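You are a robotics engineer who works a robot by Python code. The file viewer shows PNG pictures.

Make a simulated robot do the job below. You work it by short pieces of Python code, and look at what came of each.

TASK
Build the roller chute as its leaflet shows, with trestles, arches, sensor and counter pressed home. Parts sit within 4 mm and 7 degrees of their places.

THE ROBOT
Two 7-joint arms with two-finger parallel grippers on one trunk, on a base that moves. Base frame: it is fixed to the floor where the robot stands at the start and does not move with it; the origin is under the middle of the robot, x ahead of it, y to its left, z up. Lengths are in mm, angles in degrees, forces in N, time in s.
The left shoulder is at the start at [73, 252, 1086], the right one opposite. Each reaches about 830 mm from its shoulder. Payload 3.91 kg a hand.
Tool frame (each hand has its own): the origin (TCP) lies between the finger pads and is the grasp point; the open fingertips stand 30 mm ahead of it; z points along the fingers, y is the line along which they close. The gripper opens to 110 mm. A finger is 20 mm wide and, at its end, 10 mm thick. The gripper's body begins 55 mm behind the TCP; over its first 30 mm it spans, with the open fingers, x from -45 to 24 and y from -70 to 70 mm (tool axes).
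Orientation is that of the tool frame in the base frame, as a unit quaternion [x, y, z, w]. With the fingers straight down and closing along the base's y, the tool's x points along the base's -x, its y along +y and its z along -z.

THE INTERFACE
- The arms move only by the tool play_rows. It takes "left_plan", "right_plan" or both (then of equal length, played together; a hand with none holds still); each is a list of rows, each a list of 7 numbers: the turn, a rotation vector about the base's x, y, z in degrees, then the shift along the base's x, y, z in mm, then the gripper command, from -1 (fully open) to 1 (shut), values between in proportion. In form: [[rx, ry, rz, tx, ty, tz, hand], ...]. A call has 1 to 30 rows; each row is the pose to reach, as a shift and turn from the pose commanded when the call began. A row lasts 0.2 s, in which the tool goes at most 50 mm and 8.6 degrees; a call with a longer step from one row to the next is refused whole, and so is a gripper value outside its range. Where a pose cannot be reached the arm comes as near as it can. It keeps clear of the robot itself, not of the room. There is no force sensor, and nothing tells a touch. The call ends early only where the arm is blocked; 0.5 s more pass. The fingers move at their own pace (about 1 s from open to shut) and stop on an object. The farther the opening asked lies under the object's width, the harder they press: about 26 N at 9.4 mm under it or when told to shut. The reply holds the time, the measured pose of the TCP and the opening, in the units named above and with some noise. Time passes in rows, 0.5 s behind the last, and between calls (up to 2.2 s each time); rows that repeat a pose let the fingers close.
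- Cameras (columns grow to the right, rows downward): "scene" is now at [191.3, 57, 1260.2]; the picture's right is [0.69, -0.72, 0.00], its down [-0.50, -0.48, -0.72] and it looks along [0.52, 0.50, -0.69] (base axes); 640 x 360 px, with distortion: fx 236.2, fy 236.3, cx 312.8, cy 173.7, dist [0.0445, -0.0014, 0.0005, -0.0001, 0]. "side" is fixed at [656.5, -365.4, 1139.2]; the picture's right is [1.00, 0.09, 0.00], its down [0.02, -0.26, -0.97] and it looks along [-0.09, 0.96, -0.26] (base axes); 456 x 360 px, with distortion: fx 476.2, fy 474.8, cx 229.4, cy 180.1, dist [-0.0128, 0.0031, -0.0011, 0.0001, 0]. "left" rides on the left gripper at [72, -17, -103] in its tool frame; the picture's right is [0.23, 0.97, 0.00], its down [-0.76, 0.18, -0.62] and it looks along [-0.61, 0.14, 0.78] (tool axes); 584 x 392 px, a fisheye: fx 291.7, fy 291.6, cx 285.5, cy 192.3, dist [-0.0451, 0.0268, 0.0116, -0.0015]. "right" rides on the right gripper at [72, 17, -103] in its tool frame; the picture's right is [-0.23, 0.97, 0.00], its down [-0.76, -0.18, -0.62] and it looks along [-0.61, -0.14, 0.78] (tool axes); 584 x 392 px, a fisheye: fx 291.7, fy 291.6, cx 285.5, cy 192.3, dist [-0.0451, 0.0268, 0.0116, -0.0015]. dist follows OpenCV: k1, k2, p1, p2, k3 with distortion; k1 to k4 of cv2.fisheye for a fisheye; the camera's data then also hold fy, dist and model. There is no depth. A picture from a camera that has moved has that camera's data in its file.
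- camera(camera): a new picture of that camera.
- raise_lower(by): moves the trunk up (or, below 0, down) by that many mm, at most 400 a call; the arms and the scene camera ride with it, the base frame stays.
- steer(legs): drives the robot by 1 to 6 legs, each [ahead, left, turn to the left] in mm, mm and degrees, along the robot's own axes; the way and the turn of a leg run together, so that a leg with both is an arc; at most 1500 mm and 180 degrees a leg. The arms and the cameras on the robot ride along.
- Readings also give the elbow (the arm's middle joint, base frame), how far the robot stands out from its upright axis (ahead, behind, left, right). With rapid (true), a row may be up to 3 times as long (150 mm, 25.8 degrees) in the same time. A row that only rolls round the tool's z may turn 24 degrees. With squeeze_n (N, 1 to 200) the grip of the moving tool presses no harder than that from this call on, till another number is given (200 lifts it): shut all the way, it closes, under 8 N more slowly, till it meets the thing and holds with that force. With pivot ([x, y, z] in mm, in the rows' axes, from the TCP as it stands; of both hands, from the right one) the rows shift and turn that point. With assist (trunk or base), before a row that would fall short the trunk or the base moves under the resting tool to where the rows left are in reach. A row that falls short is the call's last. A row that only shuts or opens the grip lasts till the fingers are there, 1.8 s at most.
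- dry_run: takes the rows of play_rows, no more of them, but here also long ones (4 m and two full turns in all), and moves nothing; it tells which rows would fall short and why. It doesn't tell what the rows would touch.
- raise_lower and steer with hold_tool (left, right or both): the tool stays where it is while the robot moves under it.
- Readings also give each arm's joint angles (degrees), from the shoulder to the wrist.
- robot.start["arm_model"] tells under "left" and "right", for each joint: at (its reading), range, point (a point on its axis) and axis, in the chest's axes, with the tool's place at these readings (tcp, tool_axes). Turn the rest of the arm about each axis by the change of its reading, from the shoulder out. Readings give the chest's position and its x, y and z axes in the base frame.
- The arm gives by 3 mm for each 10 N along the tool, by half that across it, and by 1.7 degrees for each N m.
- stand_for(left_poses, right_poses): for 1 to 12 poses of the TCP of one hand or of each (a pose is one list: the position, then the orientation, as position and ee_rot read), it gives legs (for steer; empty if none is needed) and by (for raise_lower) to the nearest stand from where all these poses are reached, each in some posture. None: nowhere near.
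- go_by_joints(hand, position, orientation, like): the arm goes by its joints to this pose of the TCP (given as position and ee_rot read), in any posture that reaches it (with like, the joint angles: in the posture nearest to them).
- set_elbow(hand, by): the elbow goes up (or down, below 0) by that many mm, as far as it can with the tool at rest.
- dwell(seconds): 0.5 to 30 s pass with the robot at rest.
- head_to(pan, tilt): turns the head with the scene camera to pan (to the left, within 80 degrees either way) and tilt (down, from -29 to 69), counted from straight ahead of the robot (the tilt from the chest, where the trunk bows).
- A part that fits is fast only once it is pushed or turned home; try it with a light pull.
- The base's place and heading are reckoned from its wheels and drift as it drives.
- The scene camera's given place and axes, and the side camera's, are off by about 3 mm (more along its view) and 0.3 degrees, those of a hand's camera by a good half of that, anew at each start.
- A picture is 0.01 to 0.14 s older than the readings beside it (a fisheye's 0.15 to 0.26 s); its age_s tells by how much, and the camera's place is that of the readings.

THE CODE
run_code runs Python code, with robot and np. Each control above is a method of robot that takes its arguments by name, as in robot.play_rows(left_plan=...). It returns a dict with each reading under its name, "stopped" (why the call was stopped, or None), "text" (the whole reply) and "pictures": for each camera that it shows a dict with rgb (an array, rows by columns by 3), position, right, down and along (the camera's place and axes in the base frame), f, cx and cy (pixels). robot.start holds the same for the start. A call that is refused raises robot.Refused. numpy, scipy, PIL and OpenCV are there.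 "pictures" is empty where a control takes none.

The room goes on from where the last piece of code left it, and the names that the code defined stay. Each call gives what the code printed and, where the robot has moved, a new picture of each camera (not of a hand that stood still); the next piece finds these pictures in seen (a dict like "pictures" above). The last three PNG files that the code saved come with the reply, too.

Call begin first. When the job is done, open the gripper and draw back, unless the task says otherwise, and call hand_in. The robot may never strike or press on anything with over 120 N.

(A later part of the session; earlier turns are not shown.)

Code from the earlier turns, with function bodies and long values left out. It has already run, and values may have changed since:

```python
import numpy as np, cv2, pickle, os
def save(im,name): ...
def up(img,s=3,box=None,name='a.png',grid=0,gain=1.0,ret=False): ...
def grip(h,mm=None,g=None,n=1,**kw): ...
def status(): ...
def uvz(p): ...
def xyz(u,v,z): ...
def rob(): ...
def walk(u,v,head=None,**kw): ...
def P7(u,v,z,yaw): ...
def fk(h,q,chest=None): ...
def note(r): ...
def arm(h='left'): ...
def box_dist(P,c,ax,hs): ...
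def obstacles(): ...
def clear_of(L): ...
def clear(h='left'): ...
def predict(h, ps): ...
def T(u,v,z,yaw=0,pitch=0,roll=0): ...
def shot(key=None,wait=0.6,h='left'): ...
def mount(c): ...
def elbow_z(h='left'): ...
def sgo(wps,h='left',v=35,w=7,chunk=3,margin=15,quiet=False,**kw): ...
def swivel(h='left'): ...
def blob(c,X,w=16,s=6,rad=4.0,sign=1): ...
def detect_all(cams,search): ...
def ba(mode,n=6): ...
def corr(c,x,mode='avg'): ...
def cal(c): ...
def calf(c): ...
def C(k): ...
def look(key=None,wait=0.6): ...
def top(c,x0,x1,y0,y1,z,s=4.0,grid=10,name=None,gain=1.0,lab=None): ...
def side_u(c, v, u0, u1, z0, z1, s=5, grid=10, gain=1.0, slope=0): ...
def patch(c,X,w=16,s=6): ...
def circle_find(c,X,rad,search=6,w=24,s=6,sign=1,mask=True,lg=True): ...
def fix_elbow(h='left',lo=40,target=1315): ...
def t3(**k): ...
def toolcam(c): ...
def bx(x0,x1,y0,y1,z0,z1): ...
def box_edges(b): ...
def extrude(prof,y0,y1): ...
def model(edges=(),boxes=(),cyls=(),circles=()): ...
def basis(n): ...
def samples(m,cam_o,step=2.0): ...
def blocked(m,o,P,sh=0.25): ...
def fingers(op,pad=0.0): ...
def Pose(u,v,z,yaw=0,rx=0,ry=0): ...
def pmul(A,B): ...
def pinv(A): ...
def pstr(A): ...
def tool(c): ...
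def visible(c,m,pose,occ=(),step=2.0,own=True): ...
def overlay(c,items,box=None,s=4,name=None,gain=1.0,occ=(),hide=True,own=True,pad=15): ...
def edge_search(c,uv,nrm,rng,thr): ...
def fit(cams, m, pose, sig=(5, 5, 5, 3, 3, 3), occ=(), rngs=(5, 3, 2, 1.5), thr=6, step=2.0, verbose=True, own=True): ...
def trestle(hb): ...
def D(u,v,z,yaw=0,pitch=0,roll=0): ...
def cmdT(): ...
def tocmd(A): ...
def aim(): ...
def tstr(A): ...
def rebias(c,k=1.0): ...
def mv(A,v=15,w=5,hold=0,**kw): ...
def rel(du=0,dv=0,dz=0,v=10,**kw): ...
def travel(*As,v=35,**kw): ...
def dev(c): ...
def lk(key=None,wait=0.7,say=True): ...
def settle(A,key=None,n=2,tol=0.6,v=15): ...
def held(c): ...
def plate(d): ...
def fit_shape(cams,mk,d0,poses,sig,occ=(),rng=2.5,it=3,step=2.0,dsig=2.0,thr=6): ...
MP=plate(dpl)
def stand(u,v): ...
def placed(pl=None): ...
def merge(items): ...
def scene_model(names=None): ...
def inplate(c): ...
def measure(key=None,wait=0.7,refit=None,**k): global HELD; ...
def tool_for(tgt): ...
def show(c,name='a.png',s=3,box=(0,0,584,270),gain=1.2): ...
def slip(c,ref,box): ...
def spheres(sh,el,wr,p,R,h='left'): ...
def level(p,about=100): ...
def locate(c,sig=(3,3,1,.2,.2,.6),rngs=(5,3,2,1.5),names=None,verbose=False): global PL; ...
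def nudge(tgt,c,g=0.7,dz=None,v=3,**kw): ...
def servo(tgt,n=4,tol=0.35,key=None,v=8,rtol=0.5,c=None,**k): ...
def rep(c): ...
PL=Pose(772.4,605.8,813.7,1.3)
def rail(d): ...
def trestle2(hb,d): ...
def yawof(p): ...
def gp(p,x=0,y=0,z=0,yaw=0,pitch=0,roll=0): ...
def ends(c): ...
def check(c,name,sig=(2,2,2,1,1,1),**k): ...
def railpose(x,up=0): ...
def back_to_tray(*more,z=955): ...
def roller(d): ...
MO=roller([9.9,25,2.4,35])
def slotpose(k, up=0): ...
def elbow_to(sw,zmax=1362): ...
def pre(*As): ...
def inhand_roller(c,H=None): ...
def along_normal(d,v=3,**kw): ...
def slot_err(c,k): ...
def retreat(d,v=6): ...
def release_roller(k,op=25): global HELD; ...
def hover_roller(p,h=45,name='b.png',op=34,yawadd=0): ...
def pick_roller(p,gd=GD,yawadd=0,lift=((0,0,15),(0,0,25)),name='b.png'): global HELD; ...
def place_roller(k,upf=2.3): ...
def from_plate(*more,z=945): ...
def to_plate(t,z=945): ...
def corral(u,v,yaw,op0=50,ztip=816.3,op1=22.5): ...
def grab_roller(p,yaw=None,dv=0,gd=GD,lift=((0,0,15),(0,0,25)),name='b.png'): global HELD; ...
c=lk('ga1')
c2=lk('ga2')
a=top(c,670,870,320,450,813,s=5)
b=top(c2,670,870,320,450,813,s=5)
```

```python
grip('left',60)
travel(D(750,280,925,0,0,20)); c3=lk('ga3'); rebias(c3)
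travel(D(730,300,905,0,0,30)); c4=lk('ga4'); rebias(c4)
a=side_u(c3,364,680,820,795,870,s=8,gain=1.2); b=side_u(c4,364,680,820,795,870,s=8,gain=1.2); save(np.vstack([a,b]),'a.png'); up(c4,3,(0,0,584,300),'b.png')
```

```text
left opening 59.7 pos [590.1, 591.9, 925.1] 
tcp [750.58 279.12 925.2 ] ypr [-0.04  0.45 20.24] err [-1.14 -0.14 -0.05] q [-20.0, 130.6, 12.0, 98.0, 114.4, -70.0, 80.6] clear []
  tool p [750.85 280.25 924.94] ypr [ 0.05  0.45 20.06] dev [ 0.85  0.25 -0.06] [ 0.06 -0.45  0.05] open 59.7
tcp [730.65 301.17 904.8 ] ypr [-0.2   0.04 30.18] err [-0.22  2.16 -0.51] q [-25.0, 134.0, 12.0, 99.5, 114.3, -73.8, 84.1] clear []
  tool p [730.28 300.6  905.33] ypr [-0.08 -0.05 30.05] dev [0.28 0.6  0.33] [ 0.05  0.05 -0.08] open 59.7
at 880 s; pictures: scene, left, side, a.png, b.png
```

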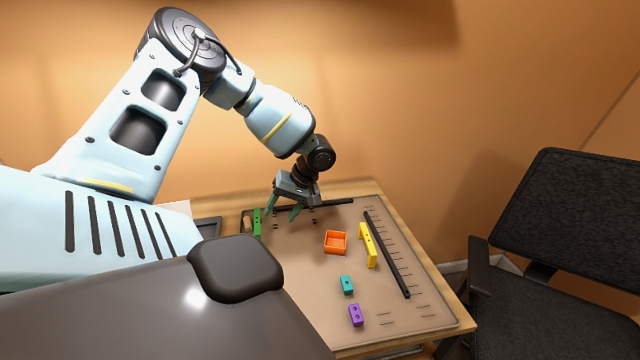

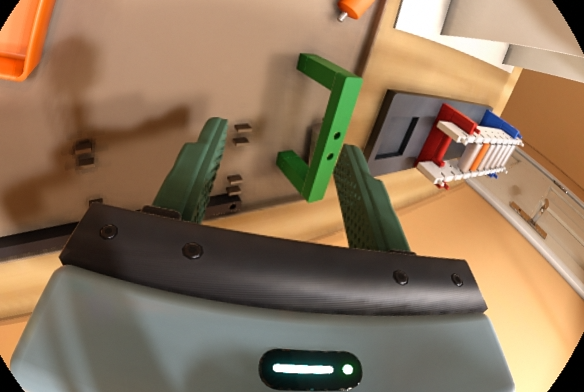

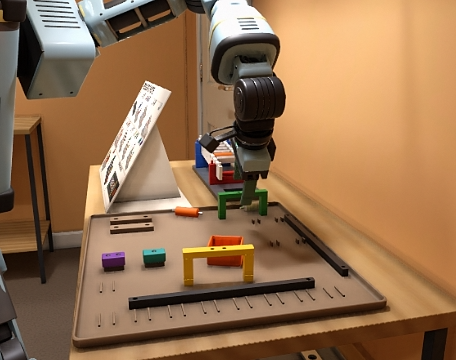

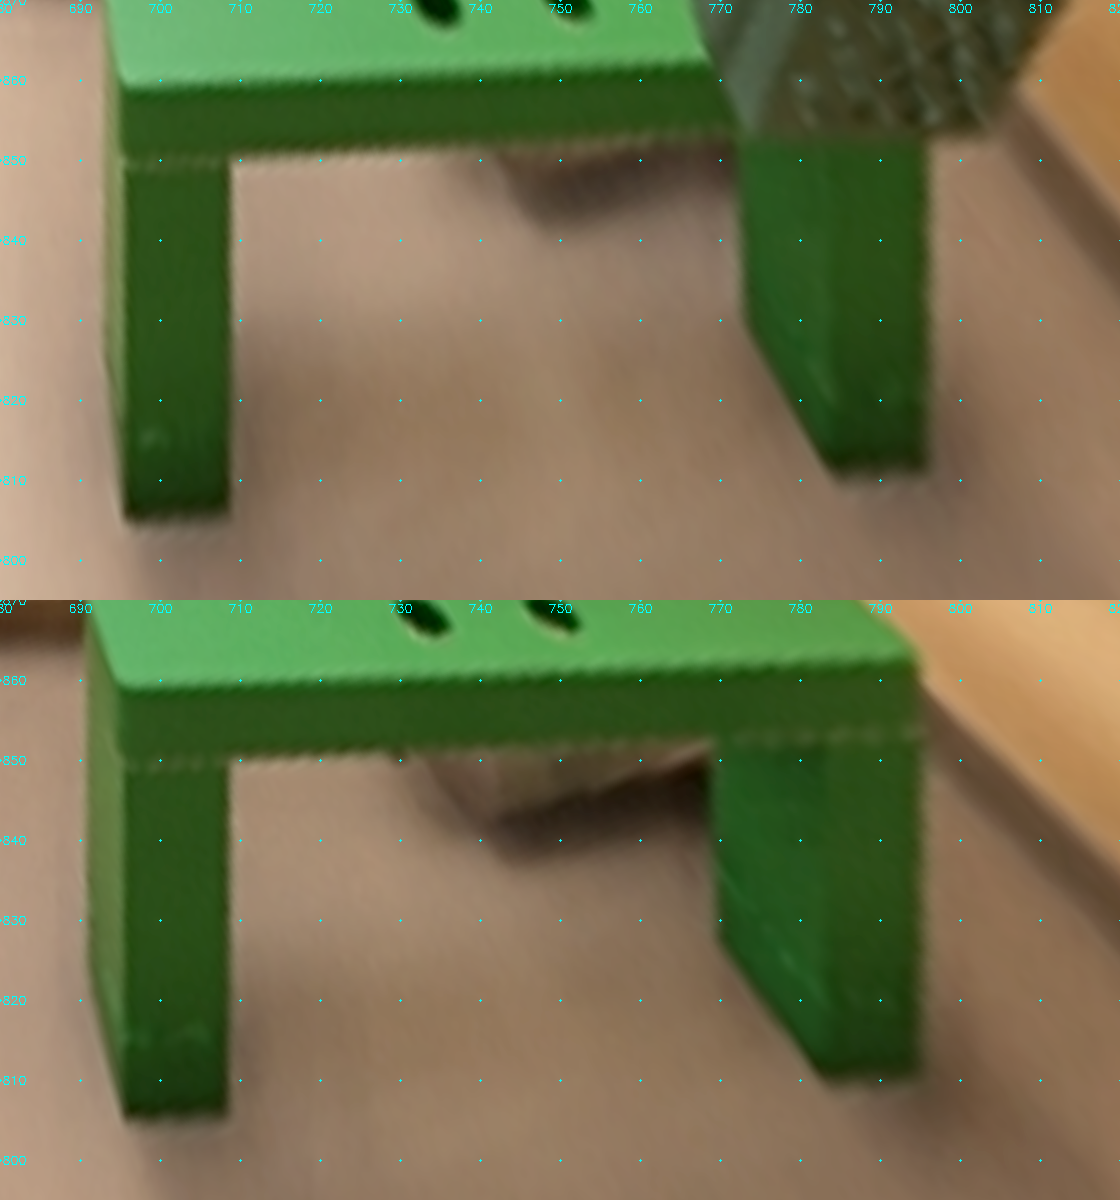

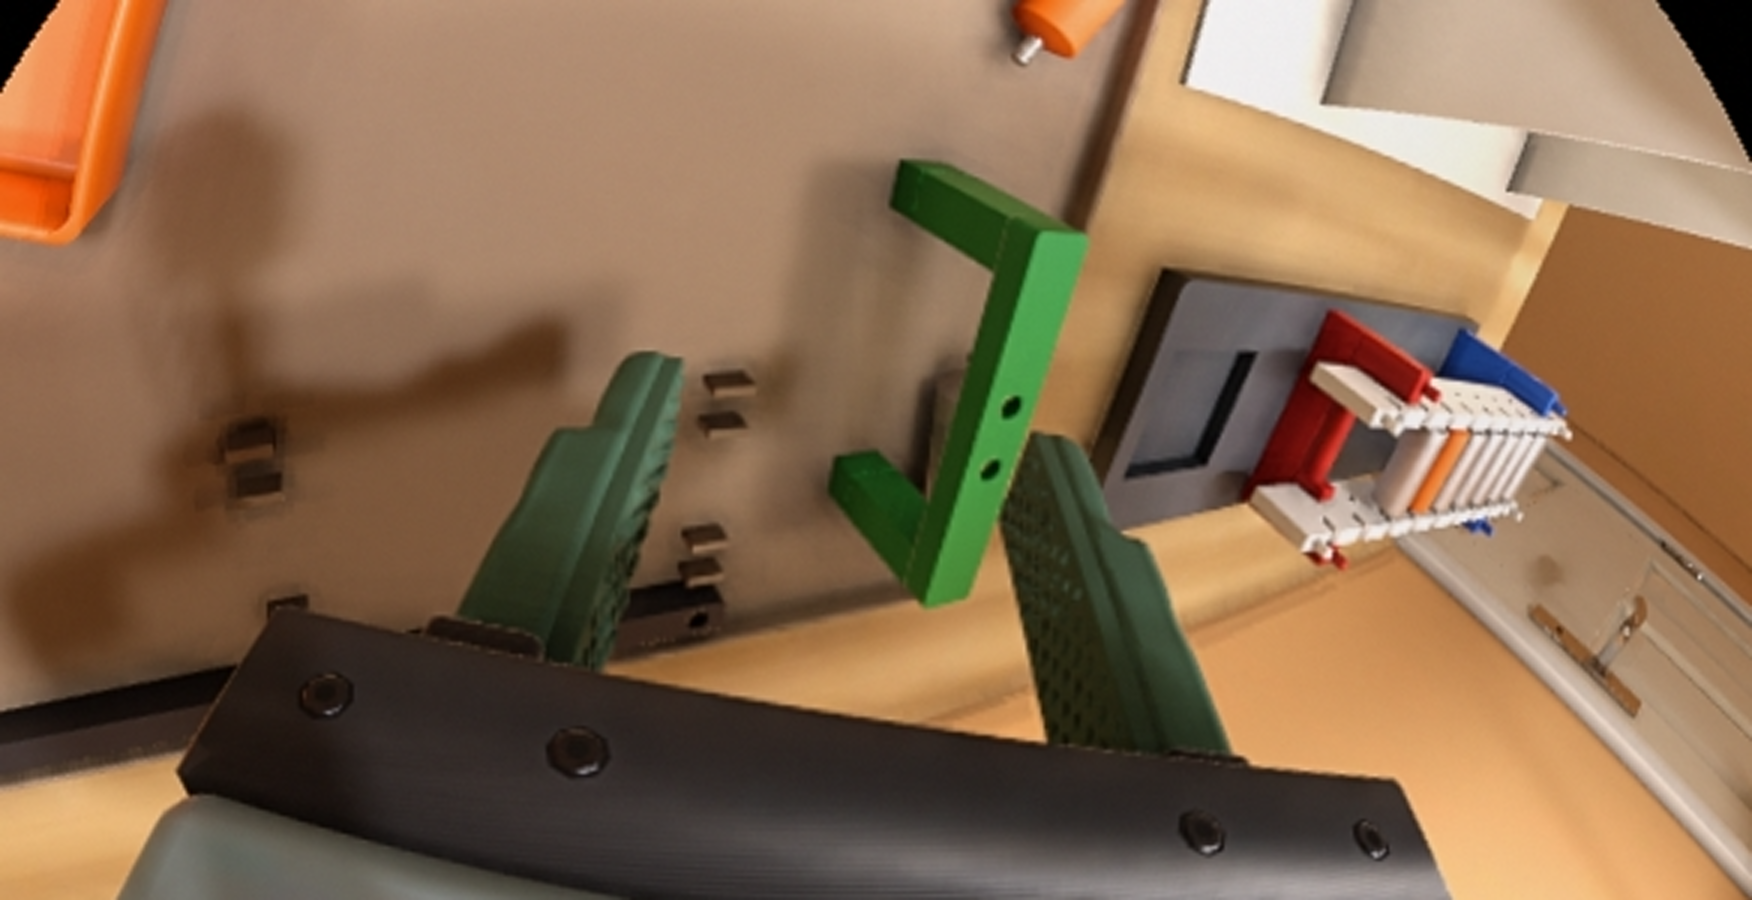

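```python
def arch(d):
    L,Li,T,H,B,hx,hr=d
    prof=[(-L,0),(L,0),(L,-H),(Li,-H),(Li,-B),(-Li,-B),(-Li,-H),(-L,-H)]
    Bx=[bx(-L,L,-T,T,-B,0),bx(-L,-Li,-T,T,-H,0),bx(Li,L,-T,T,-H,0)]
    return model(extrude(prof,-T,T),Bx,[],[((s*hx,0,0),(0,0,1),hr) for s in(1,-1)])
cs=[C(k) for k in('ga1','ga2','ga3','ga4')]
d0=[53,39,8,55,10,9,3.2]
pg=fit(cs,arch(d0),Pose(749,373,858,1.5),(4,4,2,.1,.1,2),rngs=(6,4,3,2))
out=fit_shape(cs,arch,d0,[pg]*4,(1,1,1,.1,.1,.5))
print(out)
```

```text
fit p [747.76 374.61 858.39] yaw 2.38 ry 0.01 rx 0.01 | n 1138 med 0.50 dx [-1.2   1.64  0.39  0.01  0.01  0.88] sd [0.11 0.07 0.13 0.09 0.09 0.12]
[52.85 39.33  7.97 54.91  9.46  9.02  3.  ]
[52.84 39.38  7.96 54.97  9.38  8.96  2.92]
[52.84 39.38  7.96 55.    9.36  8.95  2.9 ]
(array([52.84, 39.38,  7.96, 55.  ,  9.36,  8.95,  2.9 ]), [(array([747.66, 374.8 , 858.92]), Rotation.from_matrix(array([[ 1.  , -0.04,  0.  ],
                            [ 0.04,  1.  ,  0.01],
                            [-0.  , -0.01,  1.  ]]))), (array([747.51, 374.03, 858.31]), Rotation.from_matrix(array([[ 1.  , -0.04, -0.  ],
                            [ 0.04,  1.  ,  0.  ],
                            [ 0.  , -0.  ,  1.  ]]))), (array([748.08, 375.29, 857.76]), Rotation.from_matrix(array([[ 1.  , -0.04,  0.  ],
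                            [ 0.04,  1.  , -0.  ],
                            [ 0.  ,  0.  ,  1.  ]]))), (array([748.41, 375.66, 857.32]), Rotation.from_matrix(array([[ 1.  , -0.04, -0.  ],
                            [ 0.04,  1.  , -0.  ],
                            [ 0.  ,  0.  ,  1.  ]])))])
at 880 s; pictures: none, as the robot has not moved
```

```python
DA=[52.85,39.38,7.96,55,9.4,9,2.9]; MA=arch(DA)
pg=Pose(747.6,374.2,858.2,2.4)
grip('left',30)
travel(D(740,330,925,0,0,10),gp(pg,0,0,55)); c=lk(); rebias(c)
pg=fit(c,MA,pg,(2,2,.3,.1,.1,1))
c=settle(gp(pg,0,0,38),n=1,v=10); pg=fit(c,MA,pg,(2,2,.3,.1,.1,1))
c=settle(gp(pg,0,0,12),n=2,v=10); pg=fit(c,MA,pg,(2,2,.3,.1,.1,1)); print(pstr(pmul(pinv(tool(c)),pg)))
overlay(c,[(MA,pg)],box=(150,0,450,270),s=4,name='a.png',gain=1.2)
```

```text
left opening 29.4 pos [593.7, 521.7, 905.1] 
tcp [747.12 374.59 913.  ] ypr [ 2.42 -0.36 -0.05] err [-1.07  1.98 -0.17] q [26.0, 113.5, -29.8, 114.7, 102.8, -55.3, 76.5] clear [('leaf', 62, 'fore')]
  tool p [746.93 374.28 913.57] ypr [ 2.37 -0.13  0.11] dev [-0.67  0.08  0.37] [ 0.1   0.14 -0.03] open 29.4
fit p [747.58 374.92 858.26] yaw 2.30 ry -0.01 rx -0.03 | n 310 med 0.36 dx [ 0.01  0.72  0.06 -0.03 -0.01 -0.1 ] sd [0.21 0.08 0.27 0.1  0.1  0.15]
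  settled p [746.32 373.71 896.46] ypr [ 2.46  0.26 -0.01] dev [-1.26 -1.22  0.2 ] [ 0.03 -0.25  0.16] n 1
fit p [746.89 373.96 858.35] yaw 2.42 ry -0.01 rx -0.05 | n 301 med 0.36 dx [-0.73 -0.93  0.09 -0.02  0.    0.12] sd [0.21 0.08 0.28 0.1  0.1  0.14]
  settled p [746.6  375.23 870.43] ypr [ 2.36 -0.19  0.02] dev [-0.28  1.26  0.08] [ 0.07  0.21 -0.06] n 2
fit p [747.44 375.42 858.41] yaw 2.41 ry -0.02 rx -0.08 | n 274 med 0.40 dx [ 0.61  1.44  0.06 -0.02 -0.01 -0.02] sd [0.2  0.07 0.26 0.09 0.1  0.14]
p [-0.89  0.15 12.02] yaw 179.96 ry 0.21 rx 179.90
at 890 s; pictures: scene, left, side, a.png
```

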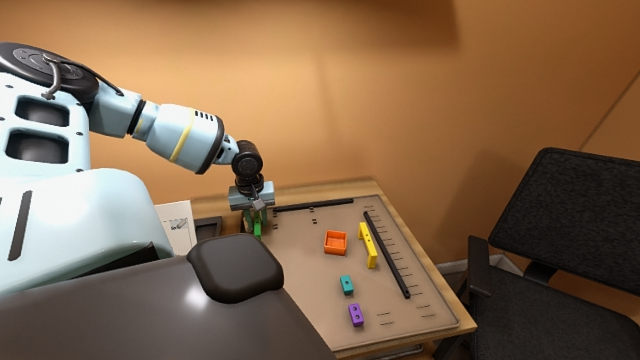

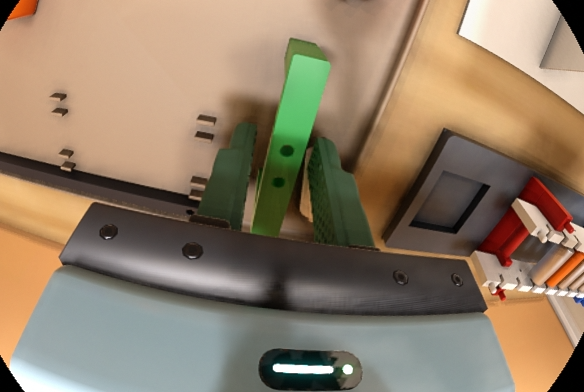

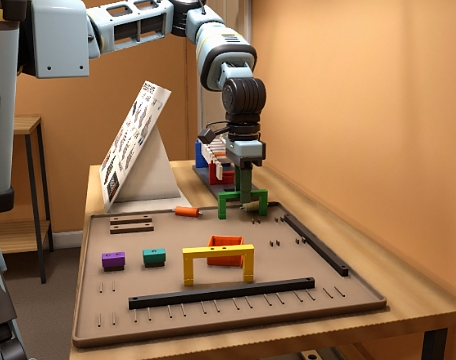

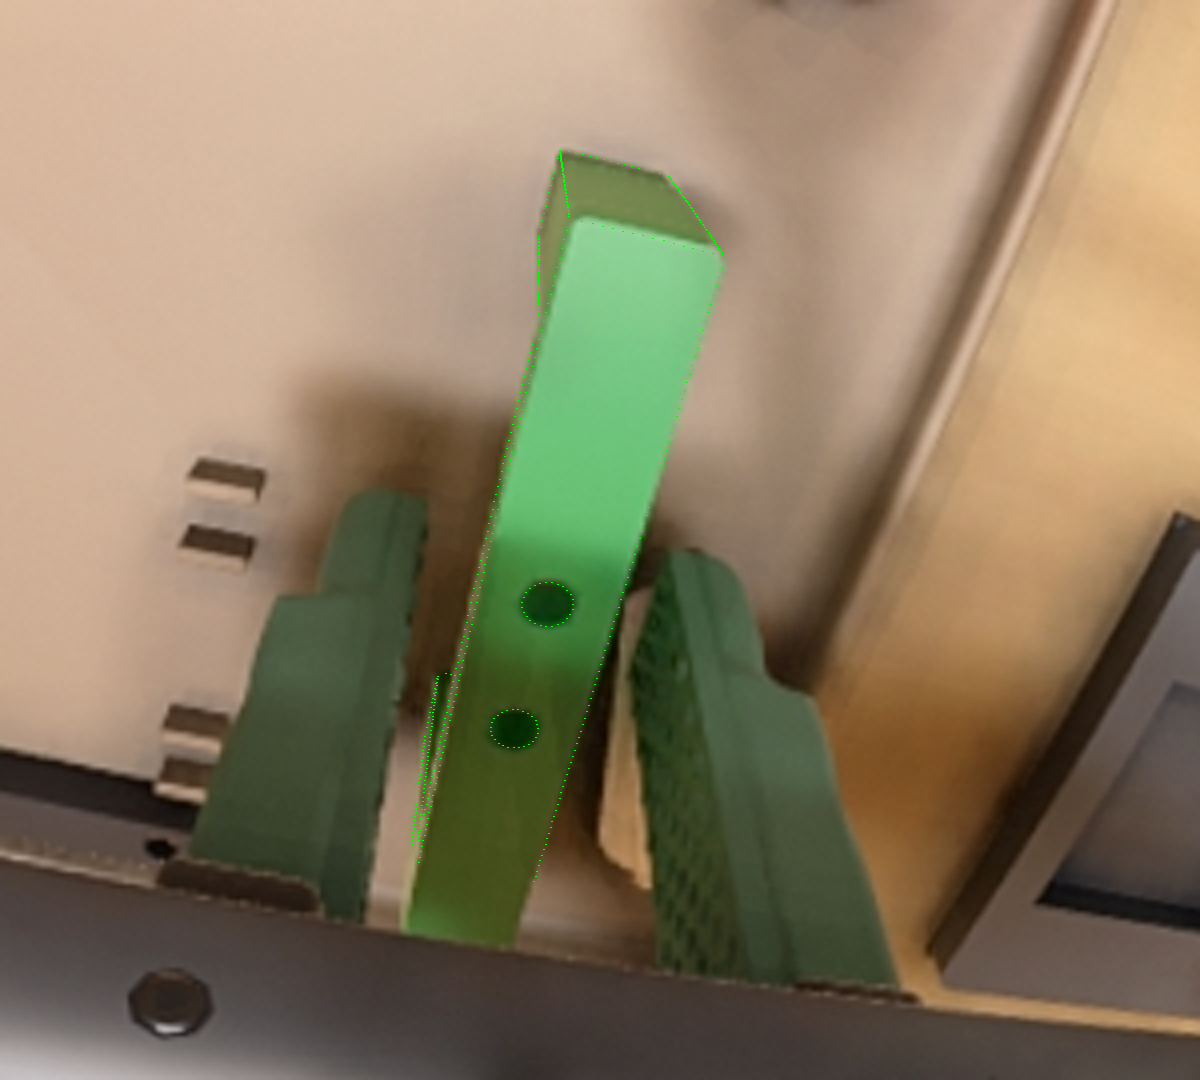

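```python
grip('left',g=1,n=2); c=lk(); pg=fit(c,MA,pg,(1,1,1,.5,.5,1)); HELD=(MA,pmul(pinv(tool(c)),pg)); zg=c['P'][2]
rel(dz=10,v=5); rel(dz=25,v=10); c=lk(); p2=fit(c,MA,held(c)[1],(1,1,1,1,1,1)); print(pstr(HELD[1]),'|',pstr(pmul(pinv(tool(c)),p2)))
travel(D(738,266,zg+35,0),v=25); c=settle(D(738,266,zg+8,0),n=1,v=8)
show(c)
```

```text
left opening 15.0 pos [585.3, 597.5, 871.1] 
  tool p [747.05 375.15 870.3 ] ypr [ 2.34  0.19 -0.04] dev [ 0.31  0.55 -0.09] [-0.01 -0.29 -0.05] open 15.0
fit p [747.6  375.1  858.96] yaw 1.97 ry -0.34 rx -0.17 | n 169 med 0.27 dx [ 0.14 -0.33  0.55 -0.09 -0.32 -0.44] sd [0.25 0.15 0.51 0.27 0.3  0.24]
  tool p [746.58 374.63 905.9 ] ypr [ 2.4   0.14 -0.03] dev [-0.17  0.03  0.51] [-0.01 -0.23  0.  ] open 15.0
fit p [747.  374.5 894.7] yaw 1.91 ry -0.50 rx -0.11 | n 176 med 0.23 dx [-0.12 -0.07  0.14  0.05 -0.21 -0.11] sd [0.21 0.12 0.45 0.31 0.36 0.21]
p [-0.5  -0.07 11.34] yaw -179.62 ry 0.15 rx 179.87 | p [-0.39 -0.14 11.2 ] yaw -179.52 ry 0.35 rx 179.93
  elbow 1230 -> 1313 swivel 64 -> 39 
tcp [737.92 265.91 906.  ] ypr [ 0.21  0.11 -0.02] err [-1.11  0.71  1.05] q [-11.2, 129.3, -0.5, 106.9, 116.9, -44.1, 78.7] clear [('lamp', 64, 'elbow'), ('leaf', 59, 'fore')]
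  settled p [738.87 266.2  876.81] ypr [-0.15  0.11 -0.02] dev [ 0.87  0.2  -1.49] [-0.02 -0.11 -0.15] n 1
at 901 s; pictures: scene, left, side, a.png
```

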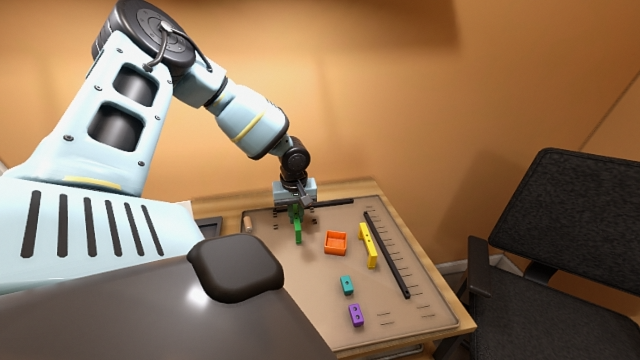

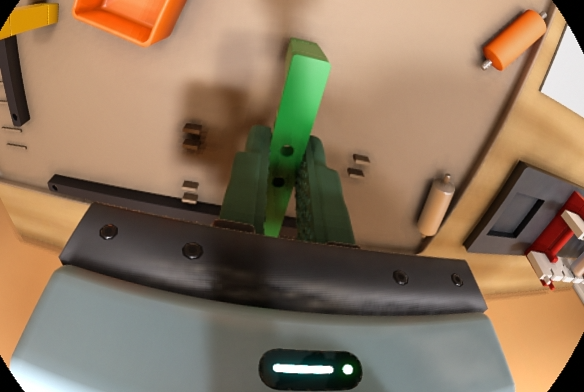

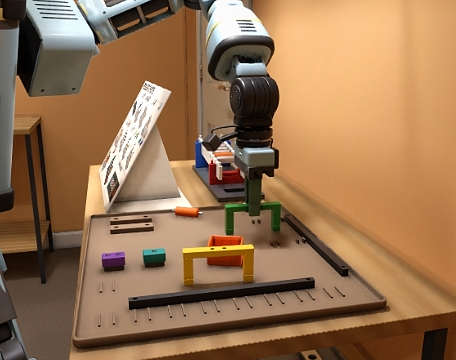

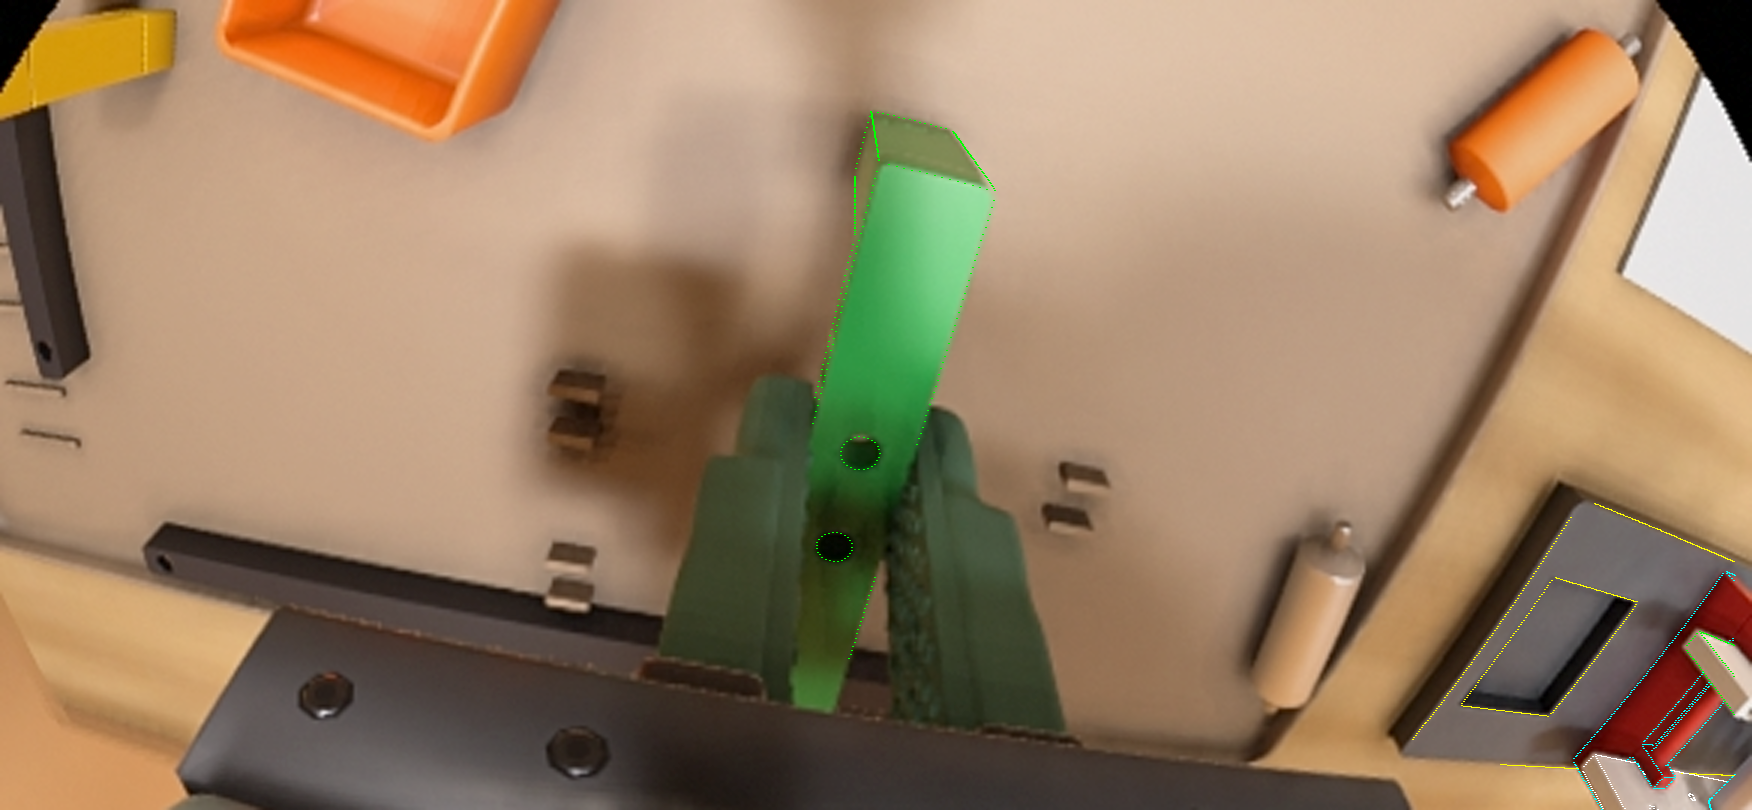

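```python
c=settle(D(738,266,zg+2,0),n=0,v=4); c=settle(D(738,266,zg-0.8,0),n=0,v=2)
grip('left',30); pg=held(c)[1]; HELD=None; rel(dz=40,v=10); c=lk('x1'); pg=fit(c,MA,pg,(2,2,1,.1,.1,1))
ims=[overlay(k,[(MP,PL)]+placed(),box=(370,60,584,300),s=3) for k in (C('ga2'),C('ga4'),c)]
save(np.hstack(ims),'a.png'); print(pstr(PL))
```

```text
settled p [738.26 265.18 872.98] ypr [-0.15  0.12 -0.01] dev [ 0.26 -0.82  0.68] [-0.01 -0.12 -0.15] n 0
  settled p [737.76 265.85 871.2 ] ypr [-0.19  0.3  -0.02] dev [-0.24 -0.15  1.71] [-0.02 -0.3  -0.19] n 0
left opening 29.7 pos [613.4, 490.7, 870.3] 
  tool p [738.16 266.22 909.43] ypr [-0.22 -0.24  0.07] dev [ 0.28  0.29 -0.92] [ 0.08  0.39 -0.13] open 29.7
fit p [738.57 265.5  859.69] yaw -0.49 ry -0.44 rx -0.16 | n 314 med 0.36 dx [ 0.24 -0.28 -0.18 -0.02 -0.    0.08] sd [0.22 0.09 0.5  0.1  0.1  0.15]
p [771.38 607.96 812.75] yaw 1.50 ry 0.14 rx -0.13
at 906 s; pictures: scene, left, side, a.png
```

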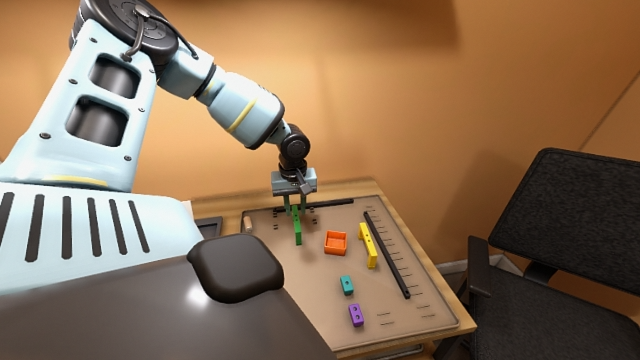

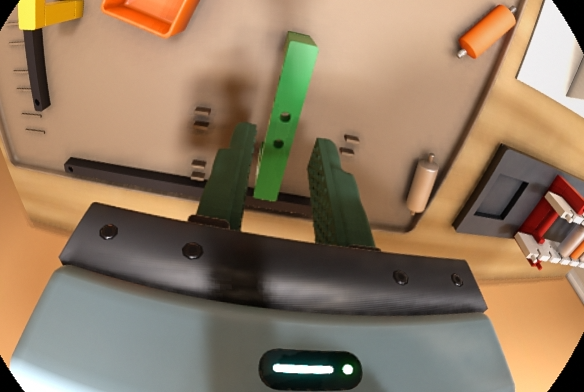

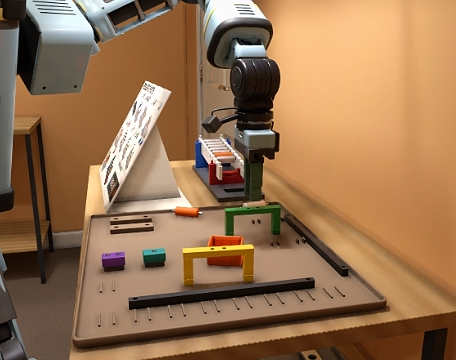

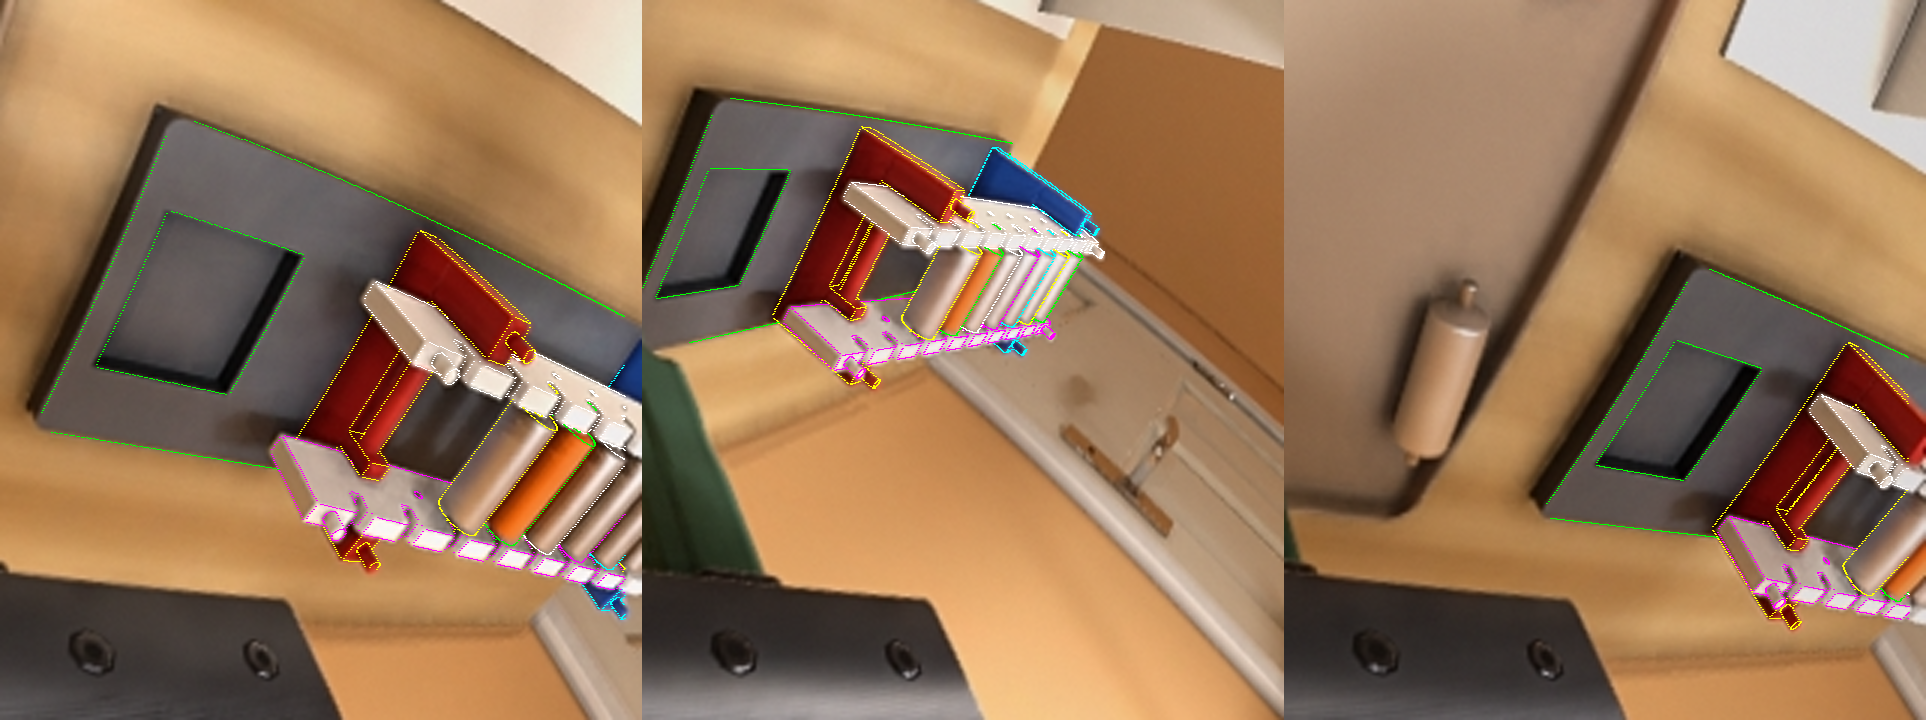

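```python
pgreen=pg
travel(D(760,330,915,0)); p=Pose(784,409,813,12.5); p=hover_roller(p,op=40) ; print(type(p))
```

```text
tcp [761.29 328.94 914.6 ] ypr [-0.37 -0.34  0.06] err [-0.01 -0.27  1.01] q [3.4, 122.6, -14.2, 108.5, 114.6, -47.1, 70.4] clear [('lamp', 70, 'elbow')]
left opening 40.0 pos [613.4, 558.0, 914.5] 
tcp [785.92 409.51 883.3 ] ypr [12.31 -0.13  0.39] err [0.62 1.29 0.41] q [12.8, 119.3, -32.4, 106.7, 114.7, -42.0, 71.9] clear [('lamp', 78, 'elbow'), ('leaf', 78, 'fore')]
  tool p [784.29 408.77 882.2 ] ypr [12.3  -0.21  0.32] dev [ 0.29 -0.23 -2.1 ] [ 0.27  0.28 -0.2 ] open 40.0
fit p [783.   408.77 812.98] yaw 12.39 ry 0.00 rx -0.00 | n 232 med 0.36 dx [-1.03 -0.   -0.02  0.    0.   -0.11] sd [0.2  0.13 0.2  0.   0.   0.35]
<class 'tuple'>
at 909 s; pictures: scene, left, side, b.png
```

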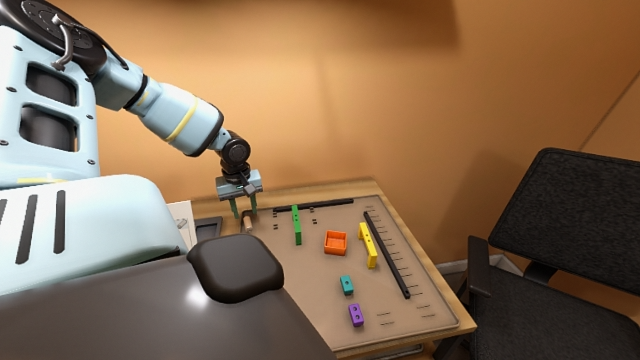

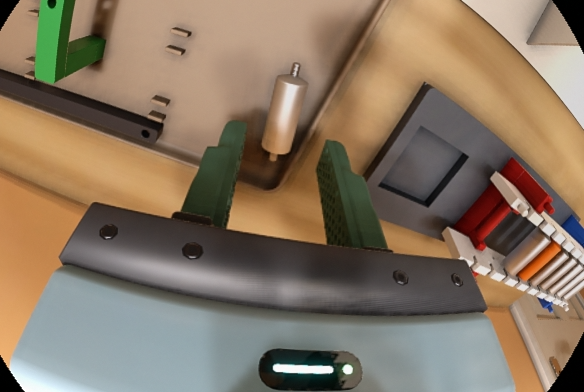

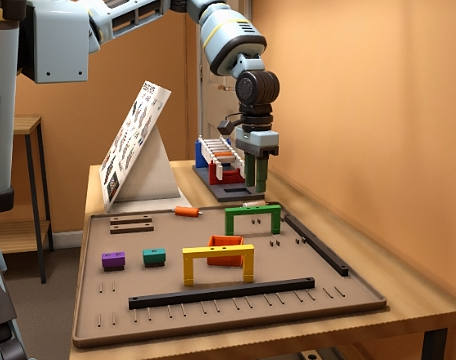

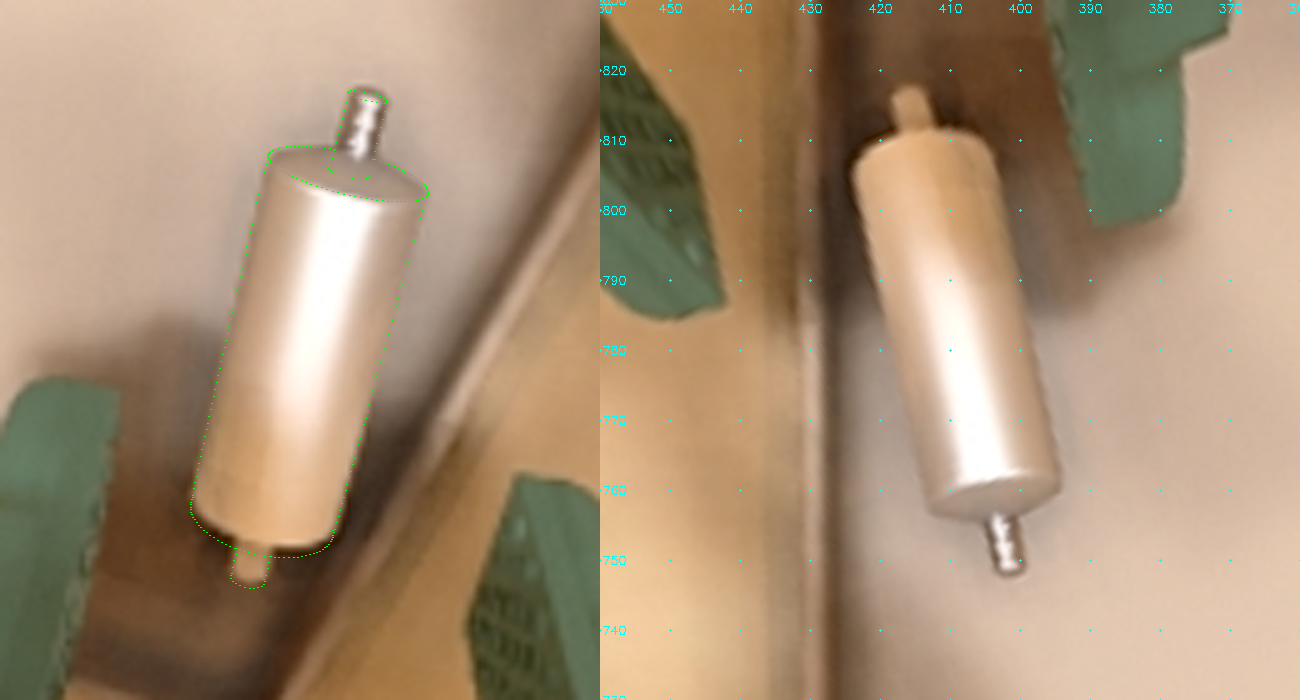

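```python
c=corral(785,396,10,op0=56)
p=fit(c,MO,Pose(785,396,813,10),(3,3,.2,0,0,3),rngs=(5,3,2,1.5),step=1.2); print(pstr(pmul(pinv(tool(c)),p)))
overlay(c,[(MO,p)],box=(200,40,400,230),s=5,name='a.png',gain=1.2)
```

```text
left opening 55.9 pos [610.1, 641.2, 881.6] 
tcp [785.18 395.91 876.1 ] ypr [10.17  0.11 -0.03] err [-0.83  0.47  1.11] q [9.1, 119.0, -28.8, 106.2, 113.9, -41.0, 71.8] clear [('leaf', 75, 'fore')]
  settled p [785.   396.02 856.53] ypr [10.05  0.12 -0.03] dev [0.   0.02 0.23] [-0.01 -0.12  0.05] n 1
  settled p [784.4  395.77 845.82] ypr [10.04  0.11 -0.04] dev [-0.6  -0.23 -0.48] [-0.02 -0.12  0.04] n 0
left opening 48.1 pos [614.5, 628.7, 846.1] 
left opening 39.0 pos [614.5, 628.8, 846.1] 
left opening 30.8 pos [614.5, 628.8, 846.1] 
left opening 23.0 pos [614.4, 628.8, 846.1] 
  tool p [784.46 395.76 845.92] ypr [10.04  0.17 -0.05] dev [-0.24 -0.12 -0.13] [-0.01 -0.12  0.02] open 23.0
left opening 27.1 pos [614.5, 628.8, 846.1] 
fit p [784.76 397.51 813.  ] yaw 9.71 ry 0.00 rx -0.00 | n 205 med 0.37 dx [ 0.03  1.53  0.    0.    0.   -0.29] sd [0.16 0.12 0.2  0.   0.   0.28]
p [-0.51  1.7  32.92] yaw -179.68 ry -0.17 rx -179.95
at 919 s; pictures: scene, left, side, a.png
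```

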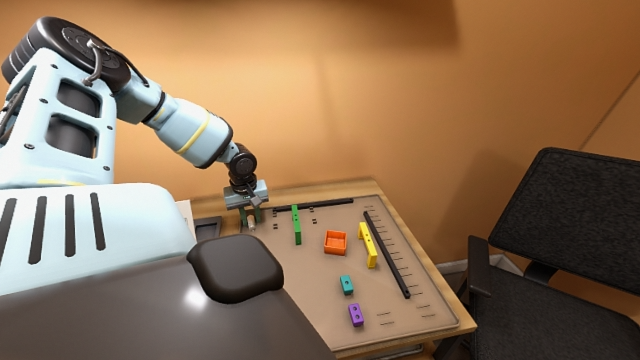

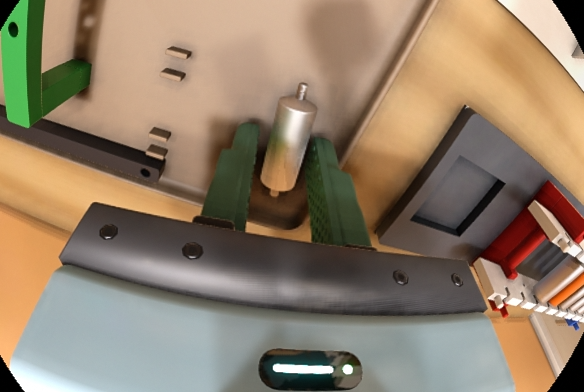

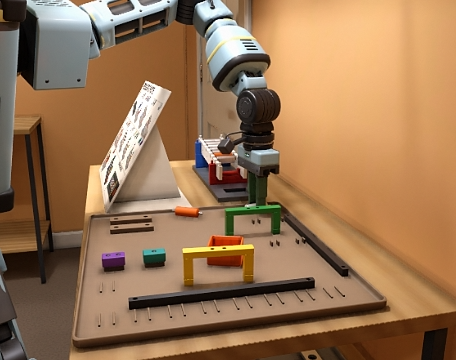

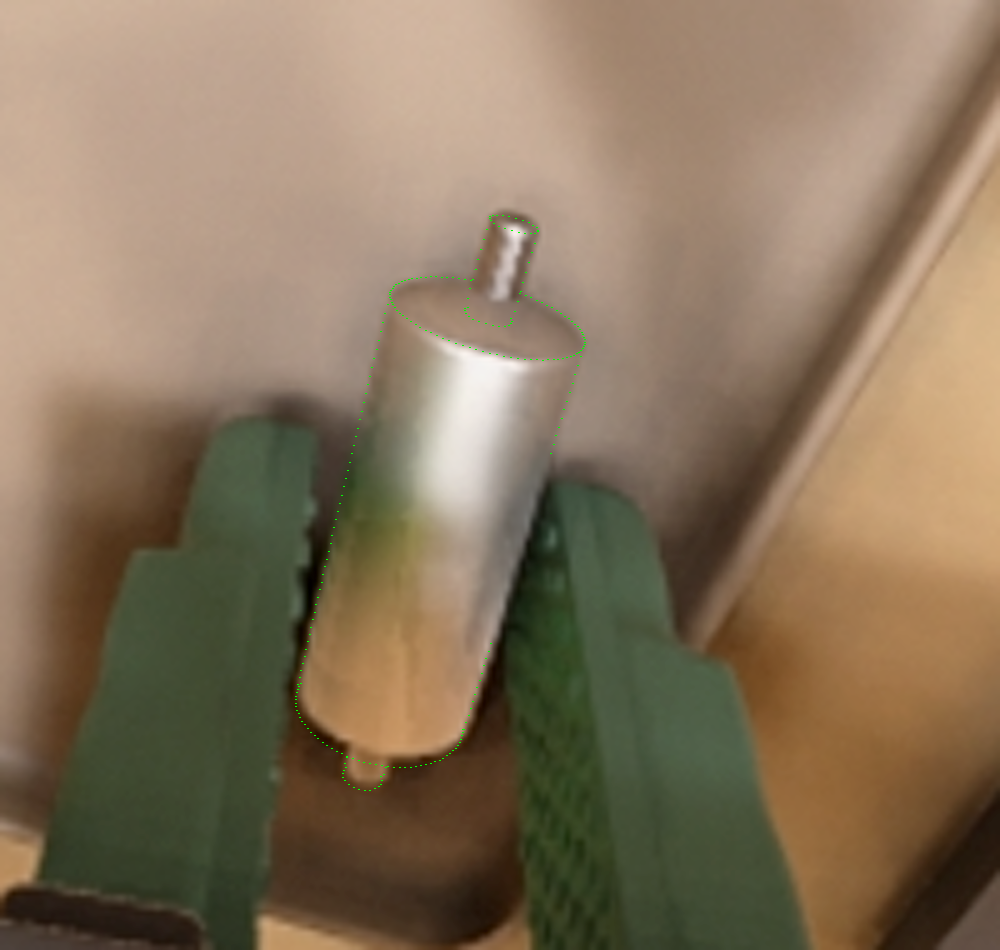

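```python
grab_roller(p,dv=-0.3); c=place_roller(8)
```

```text
settled p [784.99 396.63 846.16] ypr [ 9.62 -0.17  0.22] dev [ 0.23 -0.58 -0.14] [ 0.19  0.21 -0.09] n 1
  settled p [784.72 397.06 839.78] ypr [9.62 0.28 0.03] dev [-0.05 -0.15  0.48] [ 0.08 -0.27 -0.09] n 0
left opening 18.3 pos [614.0, 630.0, 840.0] 
  tool p [785.06 397.5  878.82] ypr [ 9.65  0.32 -0.02] dev [ 0.32  0.36 -0.73] [-0.01 -0.18 -0.01] open 18.3
  in hand p [ 0.34  0.09 26.77] yaw -179.92 ry -0.03 rx 180.00
  elbow 1347 -> 1310 swivel 31 -> 44 
tcp [773.61 603.55 927.7 ] ypr [ 1.39  0.06 30.63] err [0.03 1.79 0.12] q [28.2, 126.7, -57.5, 111.2, 98.7, -59.6, 60.9] clear [('lamp', 28, 'elbow'), ('leaf', 43, 'cam')]
     slot 8 across 0.46 along -0.13 up 39.62
  in hand p [ 0.27  0.13 26.57] yaw -179.91 ry -0.73 rx 180.00
  part in plate: p [ 0.57  9.84 66.09] yaw -0.01 ry 0.06 rx 31.19 | plate [771.2 608.8 813.8] 1.45 | cmd z 902.0 open 18.3
  part in plate: p [-0.3  10.03 66.12] yaw 0.00 ry 0.14 rx 31.22 | plate [770.4 608.  812.9] 1.49 | cmd z 902.3 open 18.3
     slot 8 across -0.10 along -0.03 up 13.78
  part in plate: p [-0.06 10.55 60.28] yaw 0.01 ry 0.09 rx 31.21 | plate [770.4 608.3 813.4] 1.46 | cmd z 896.0 open 18.3
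     slot 8 across 0.14 along -0.12 up 7.92
  part in plate: p [-0.36 11.49 53.88] yaw 0.02 ry 0.10 rx 31.21 | plate [771.7 607.7 814.1] 1.5 | cmd z 890.4 open 18.3
     slot 8 across -0.16 along 0.14 up 1.46
  in hand p [ 1.14  0.1  26.82] yaw -179.93 ry -1.52 rx 180.00
{'lamp': (69, 'elbow'), 'leaflet': (63, 'fore'), 'stand': (85, 'cam'), 'wall': (115, 'fore')}
at 941 s; pictures: scene, left, side, b.png, a.png
```

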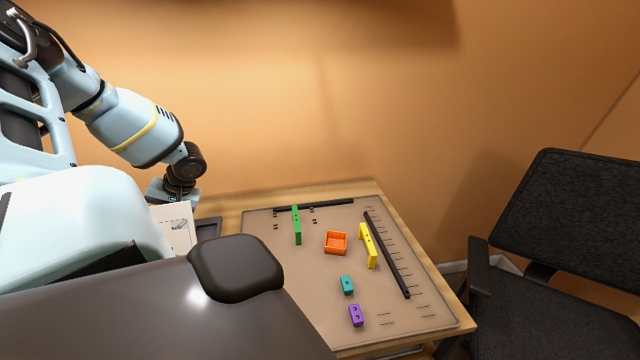

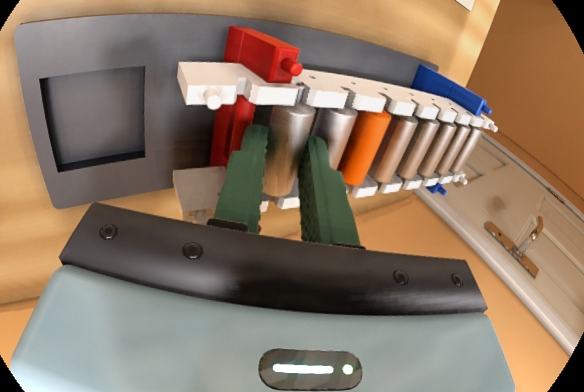

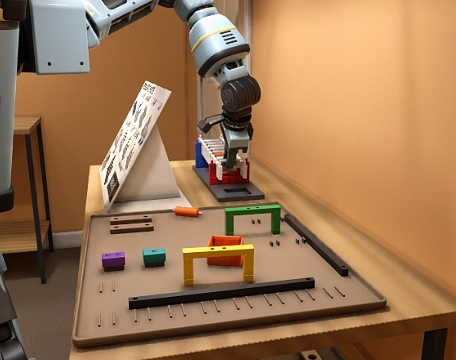

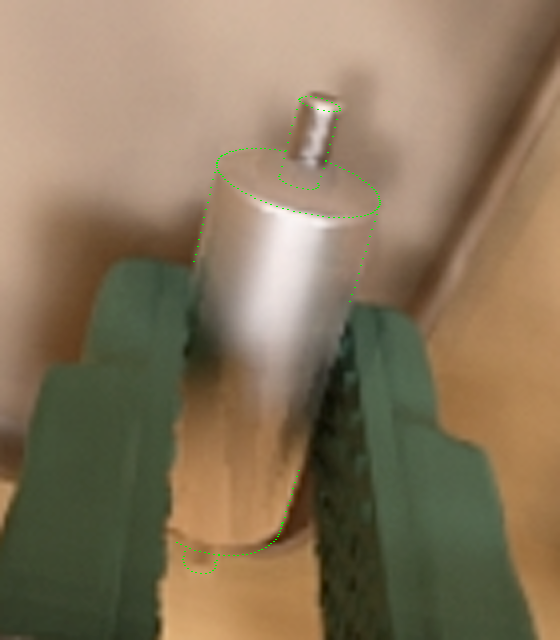

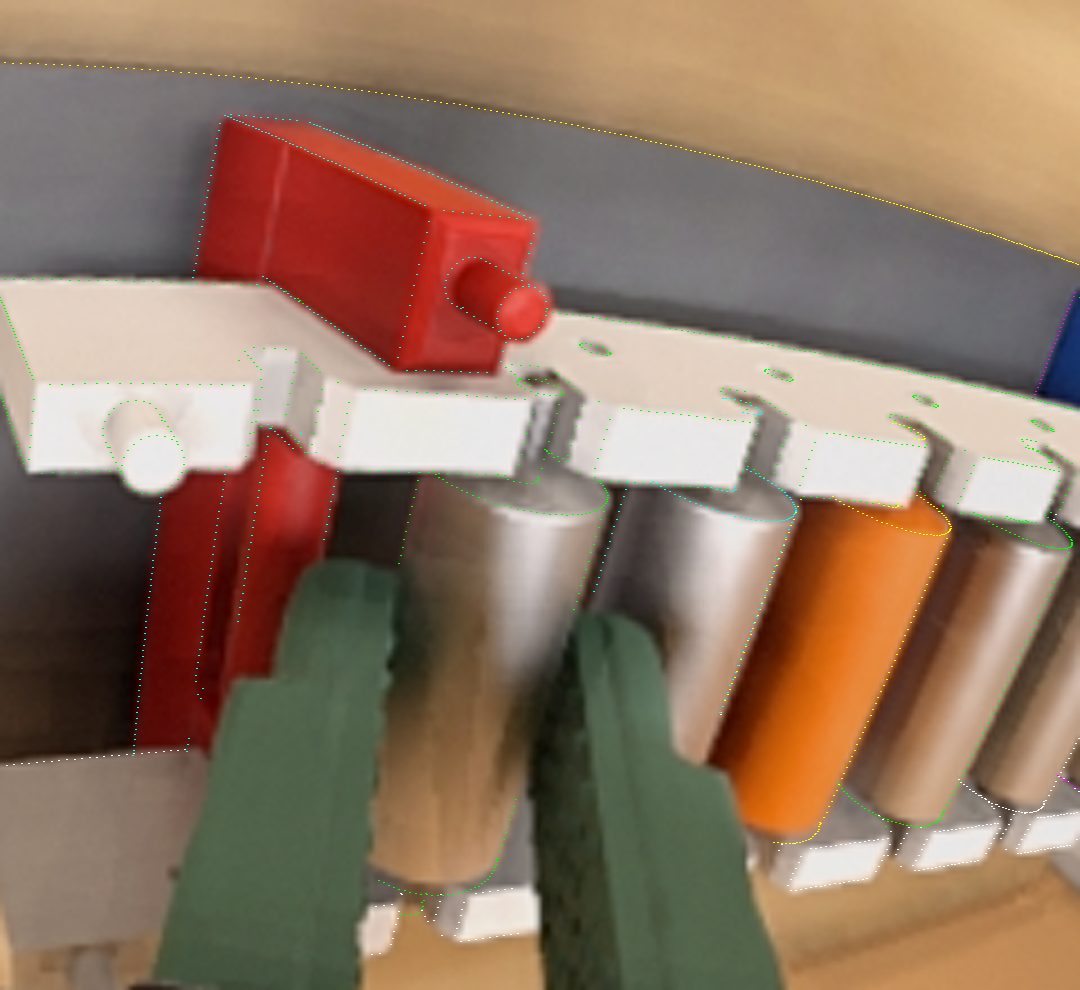

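```python
c=release_roller(8,24); show(c)
from_plate(D(700,330,940,0)); c=lk('o1'); rebias(c)
po=fit(c,MO,Pose(632,402,813,-30),(5,5,.2,0,0,5),rngs=(6,4,2,1.5),step=1.2)
top(c,580,700,340,460,813,s=7,name='b.png'); arm()
```

```text
left opening 23.5 pos [535.2, 823.9, 890.5] 
  part in plate: - | plate [770.7 608.6 813. ] 1.58 | cmd z 935.8 open 23.5
   ro8 p [-0.29 11.84 52.78] yaw -0.25 ry 0.18 rx 31.00 | off [-0.09  0.34  0.37]
tcp [701.85 330.05 941.1 ] ypr [ 0.1  -0.02 -0.11] err [0.19 1.43 1.23] q [19.0, 113.1, -14.8, 121.5, 100.5, -60.7, 86.9] clear [('lamp', 43, 'elbow'), ('leaf', 41, 'cam')]
  tool p [700.94 328.21 940.45] ypr [ 0.09 -0.17 -0.12] dev [ 0.94 -1.79  0.45] [-0.12  0.17  0.09] open 23.5
fit p [632.16 400.82 812.99] yaw -29.58 ry -0.00 rx -0.00 | n 256 med 0.54 dx [ 0.72 -0.94 -0.01  0.   -0.    0.42] sd [0.3  0.19 0.2  0.   0.   0.64]
q [18.9, 113.0, -14.7, 121.4, 100.7, -60.8, 86.7] sh [ 368.88  478.4  1155.68] el [ 657.36  597.57 1275.  ] wr [ 702.17  328.71 1130.1 ] tcp [701.91 329.29 940.3 ]
at 951 s; pictures: scene, left, side, a.png, b.png
```

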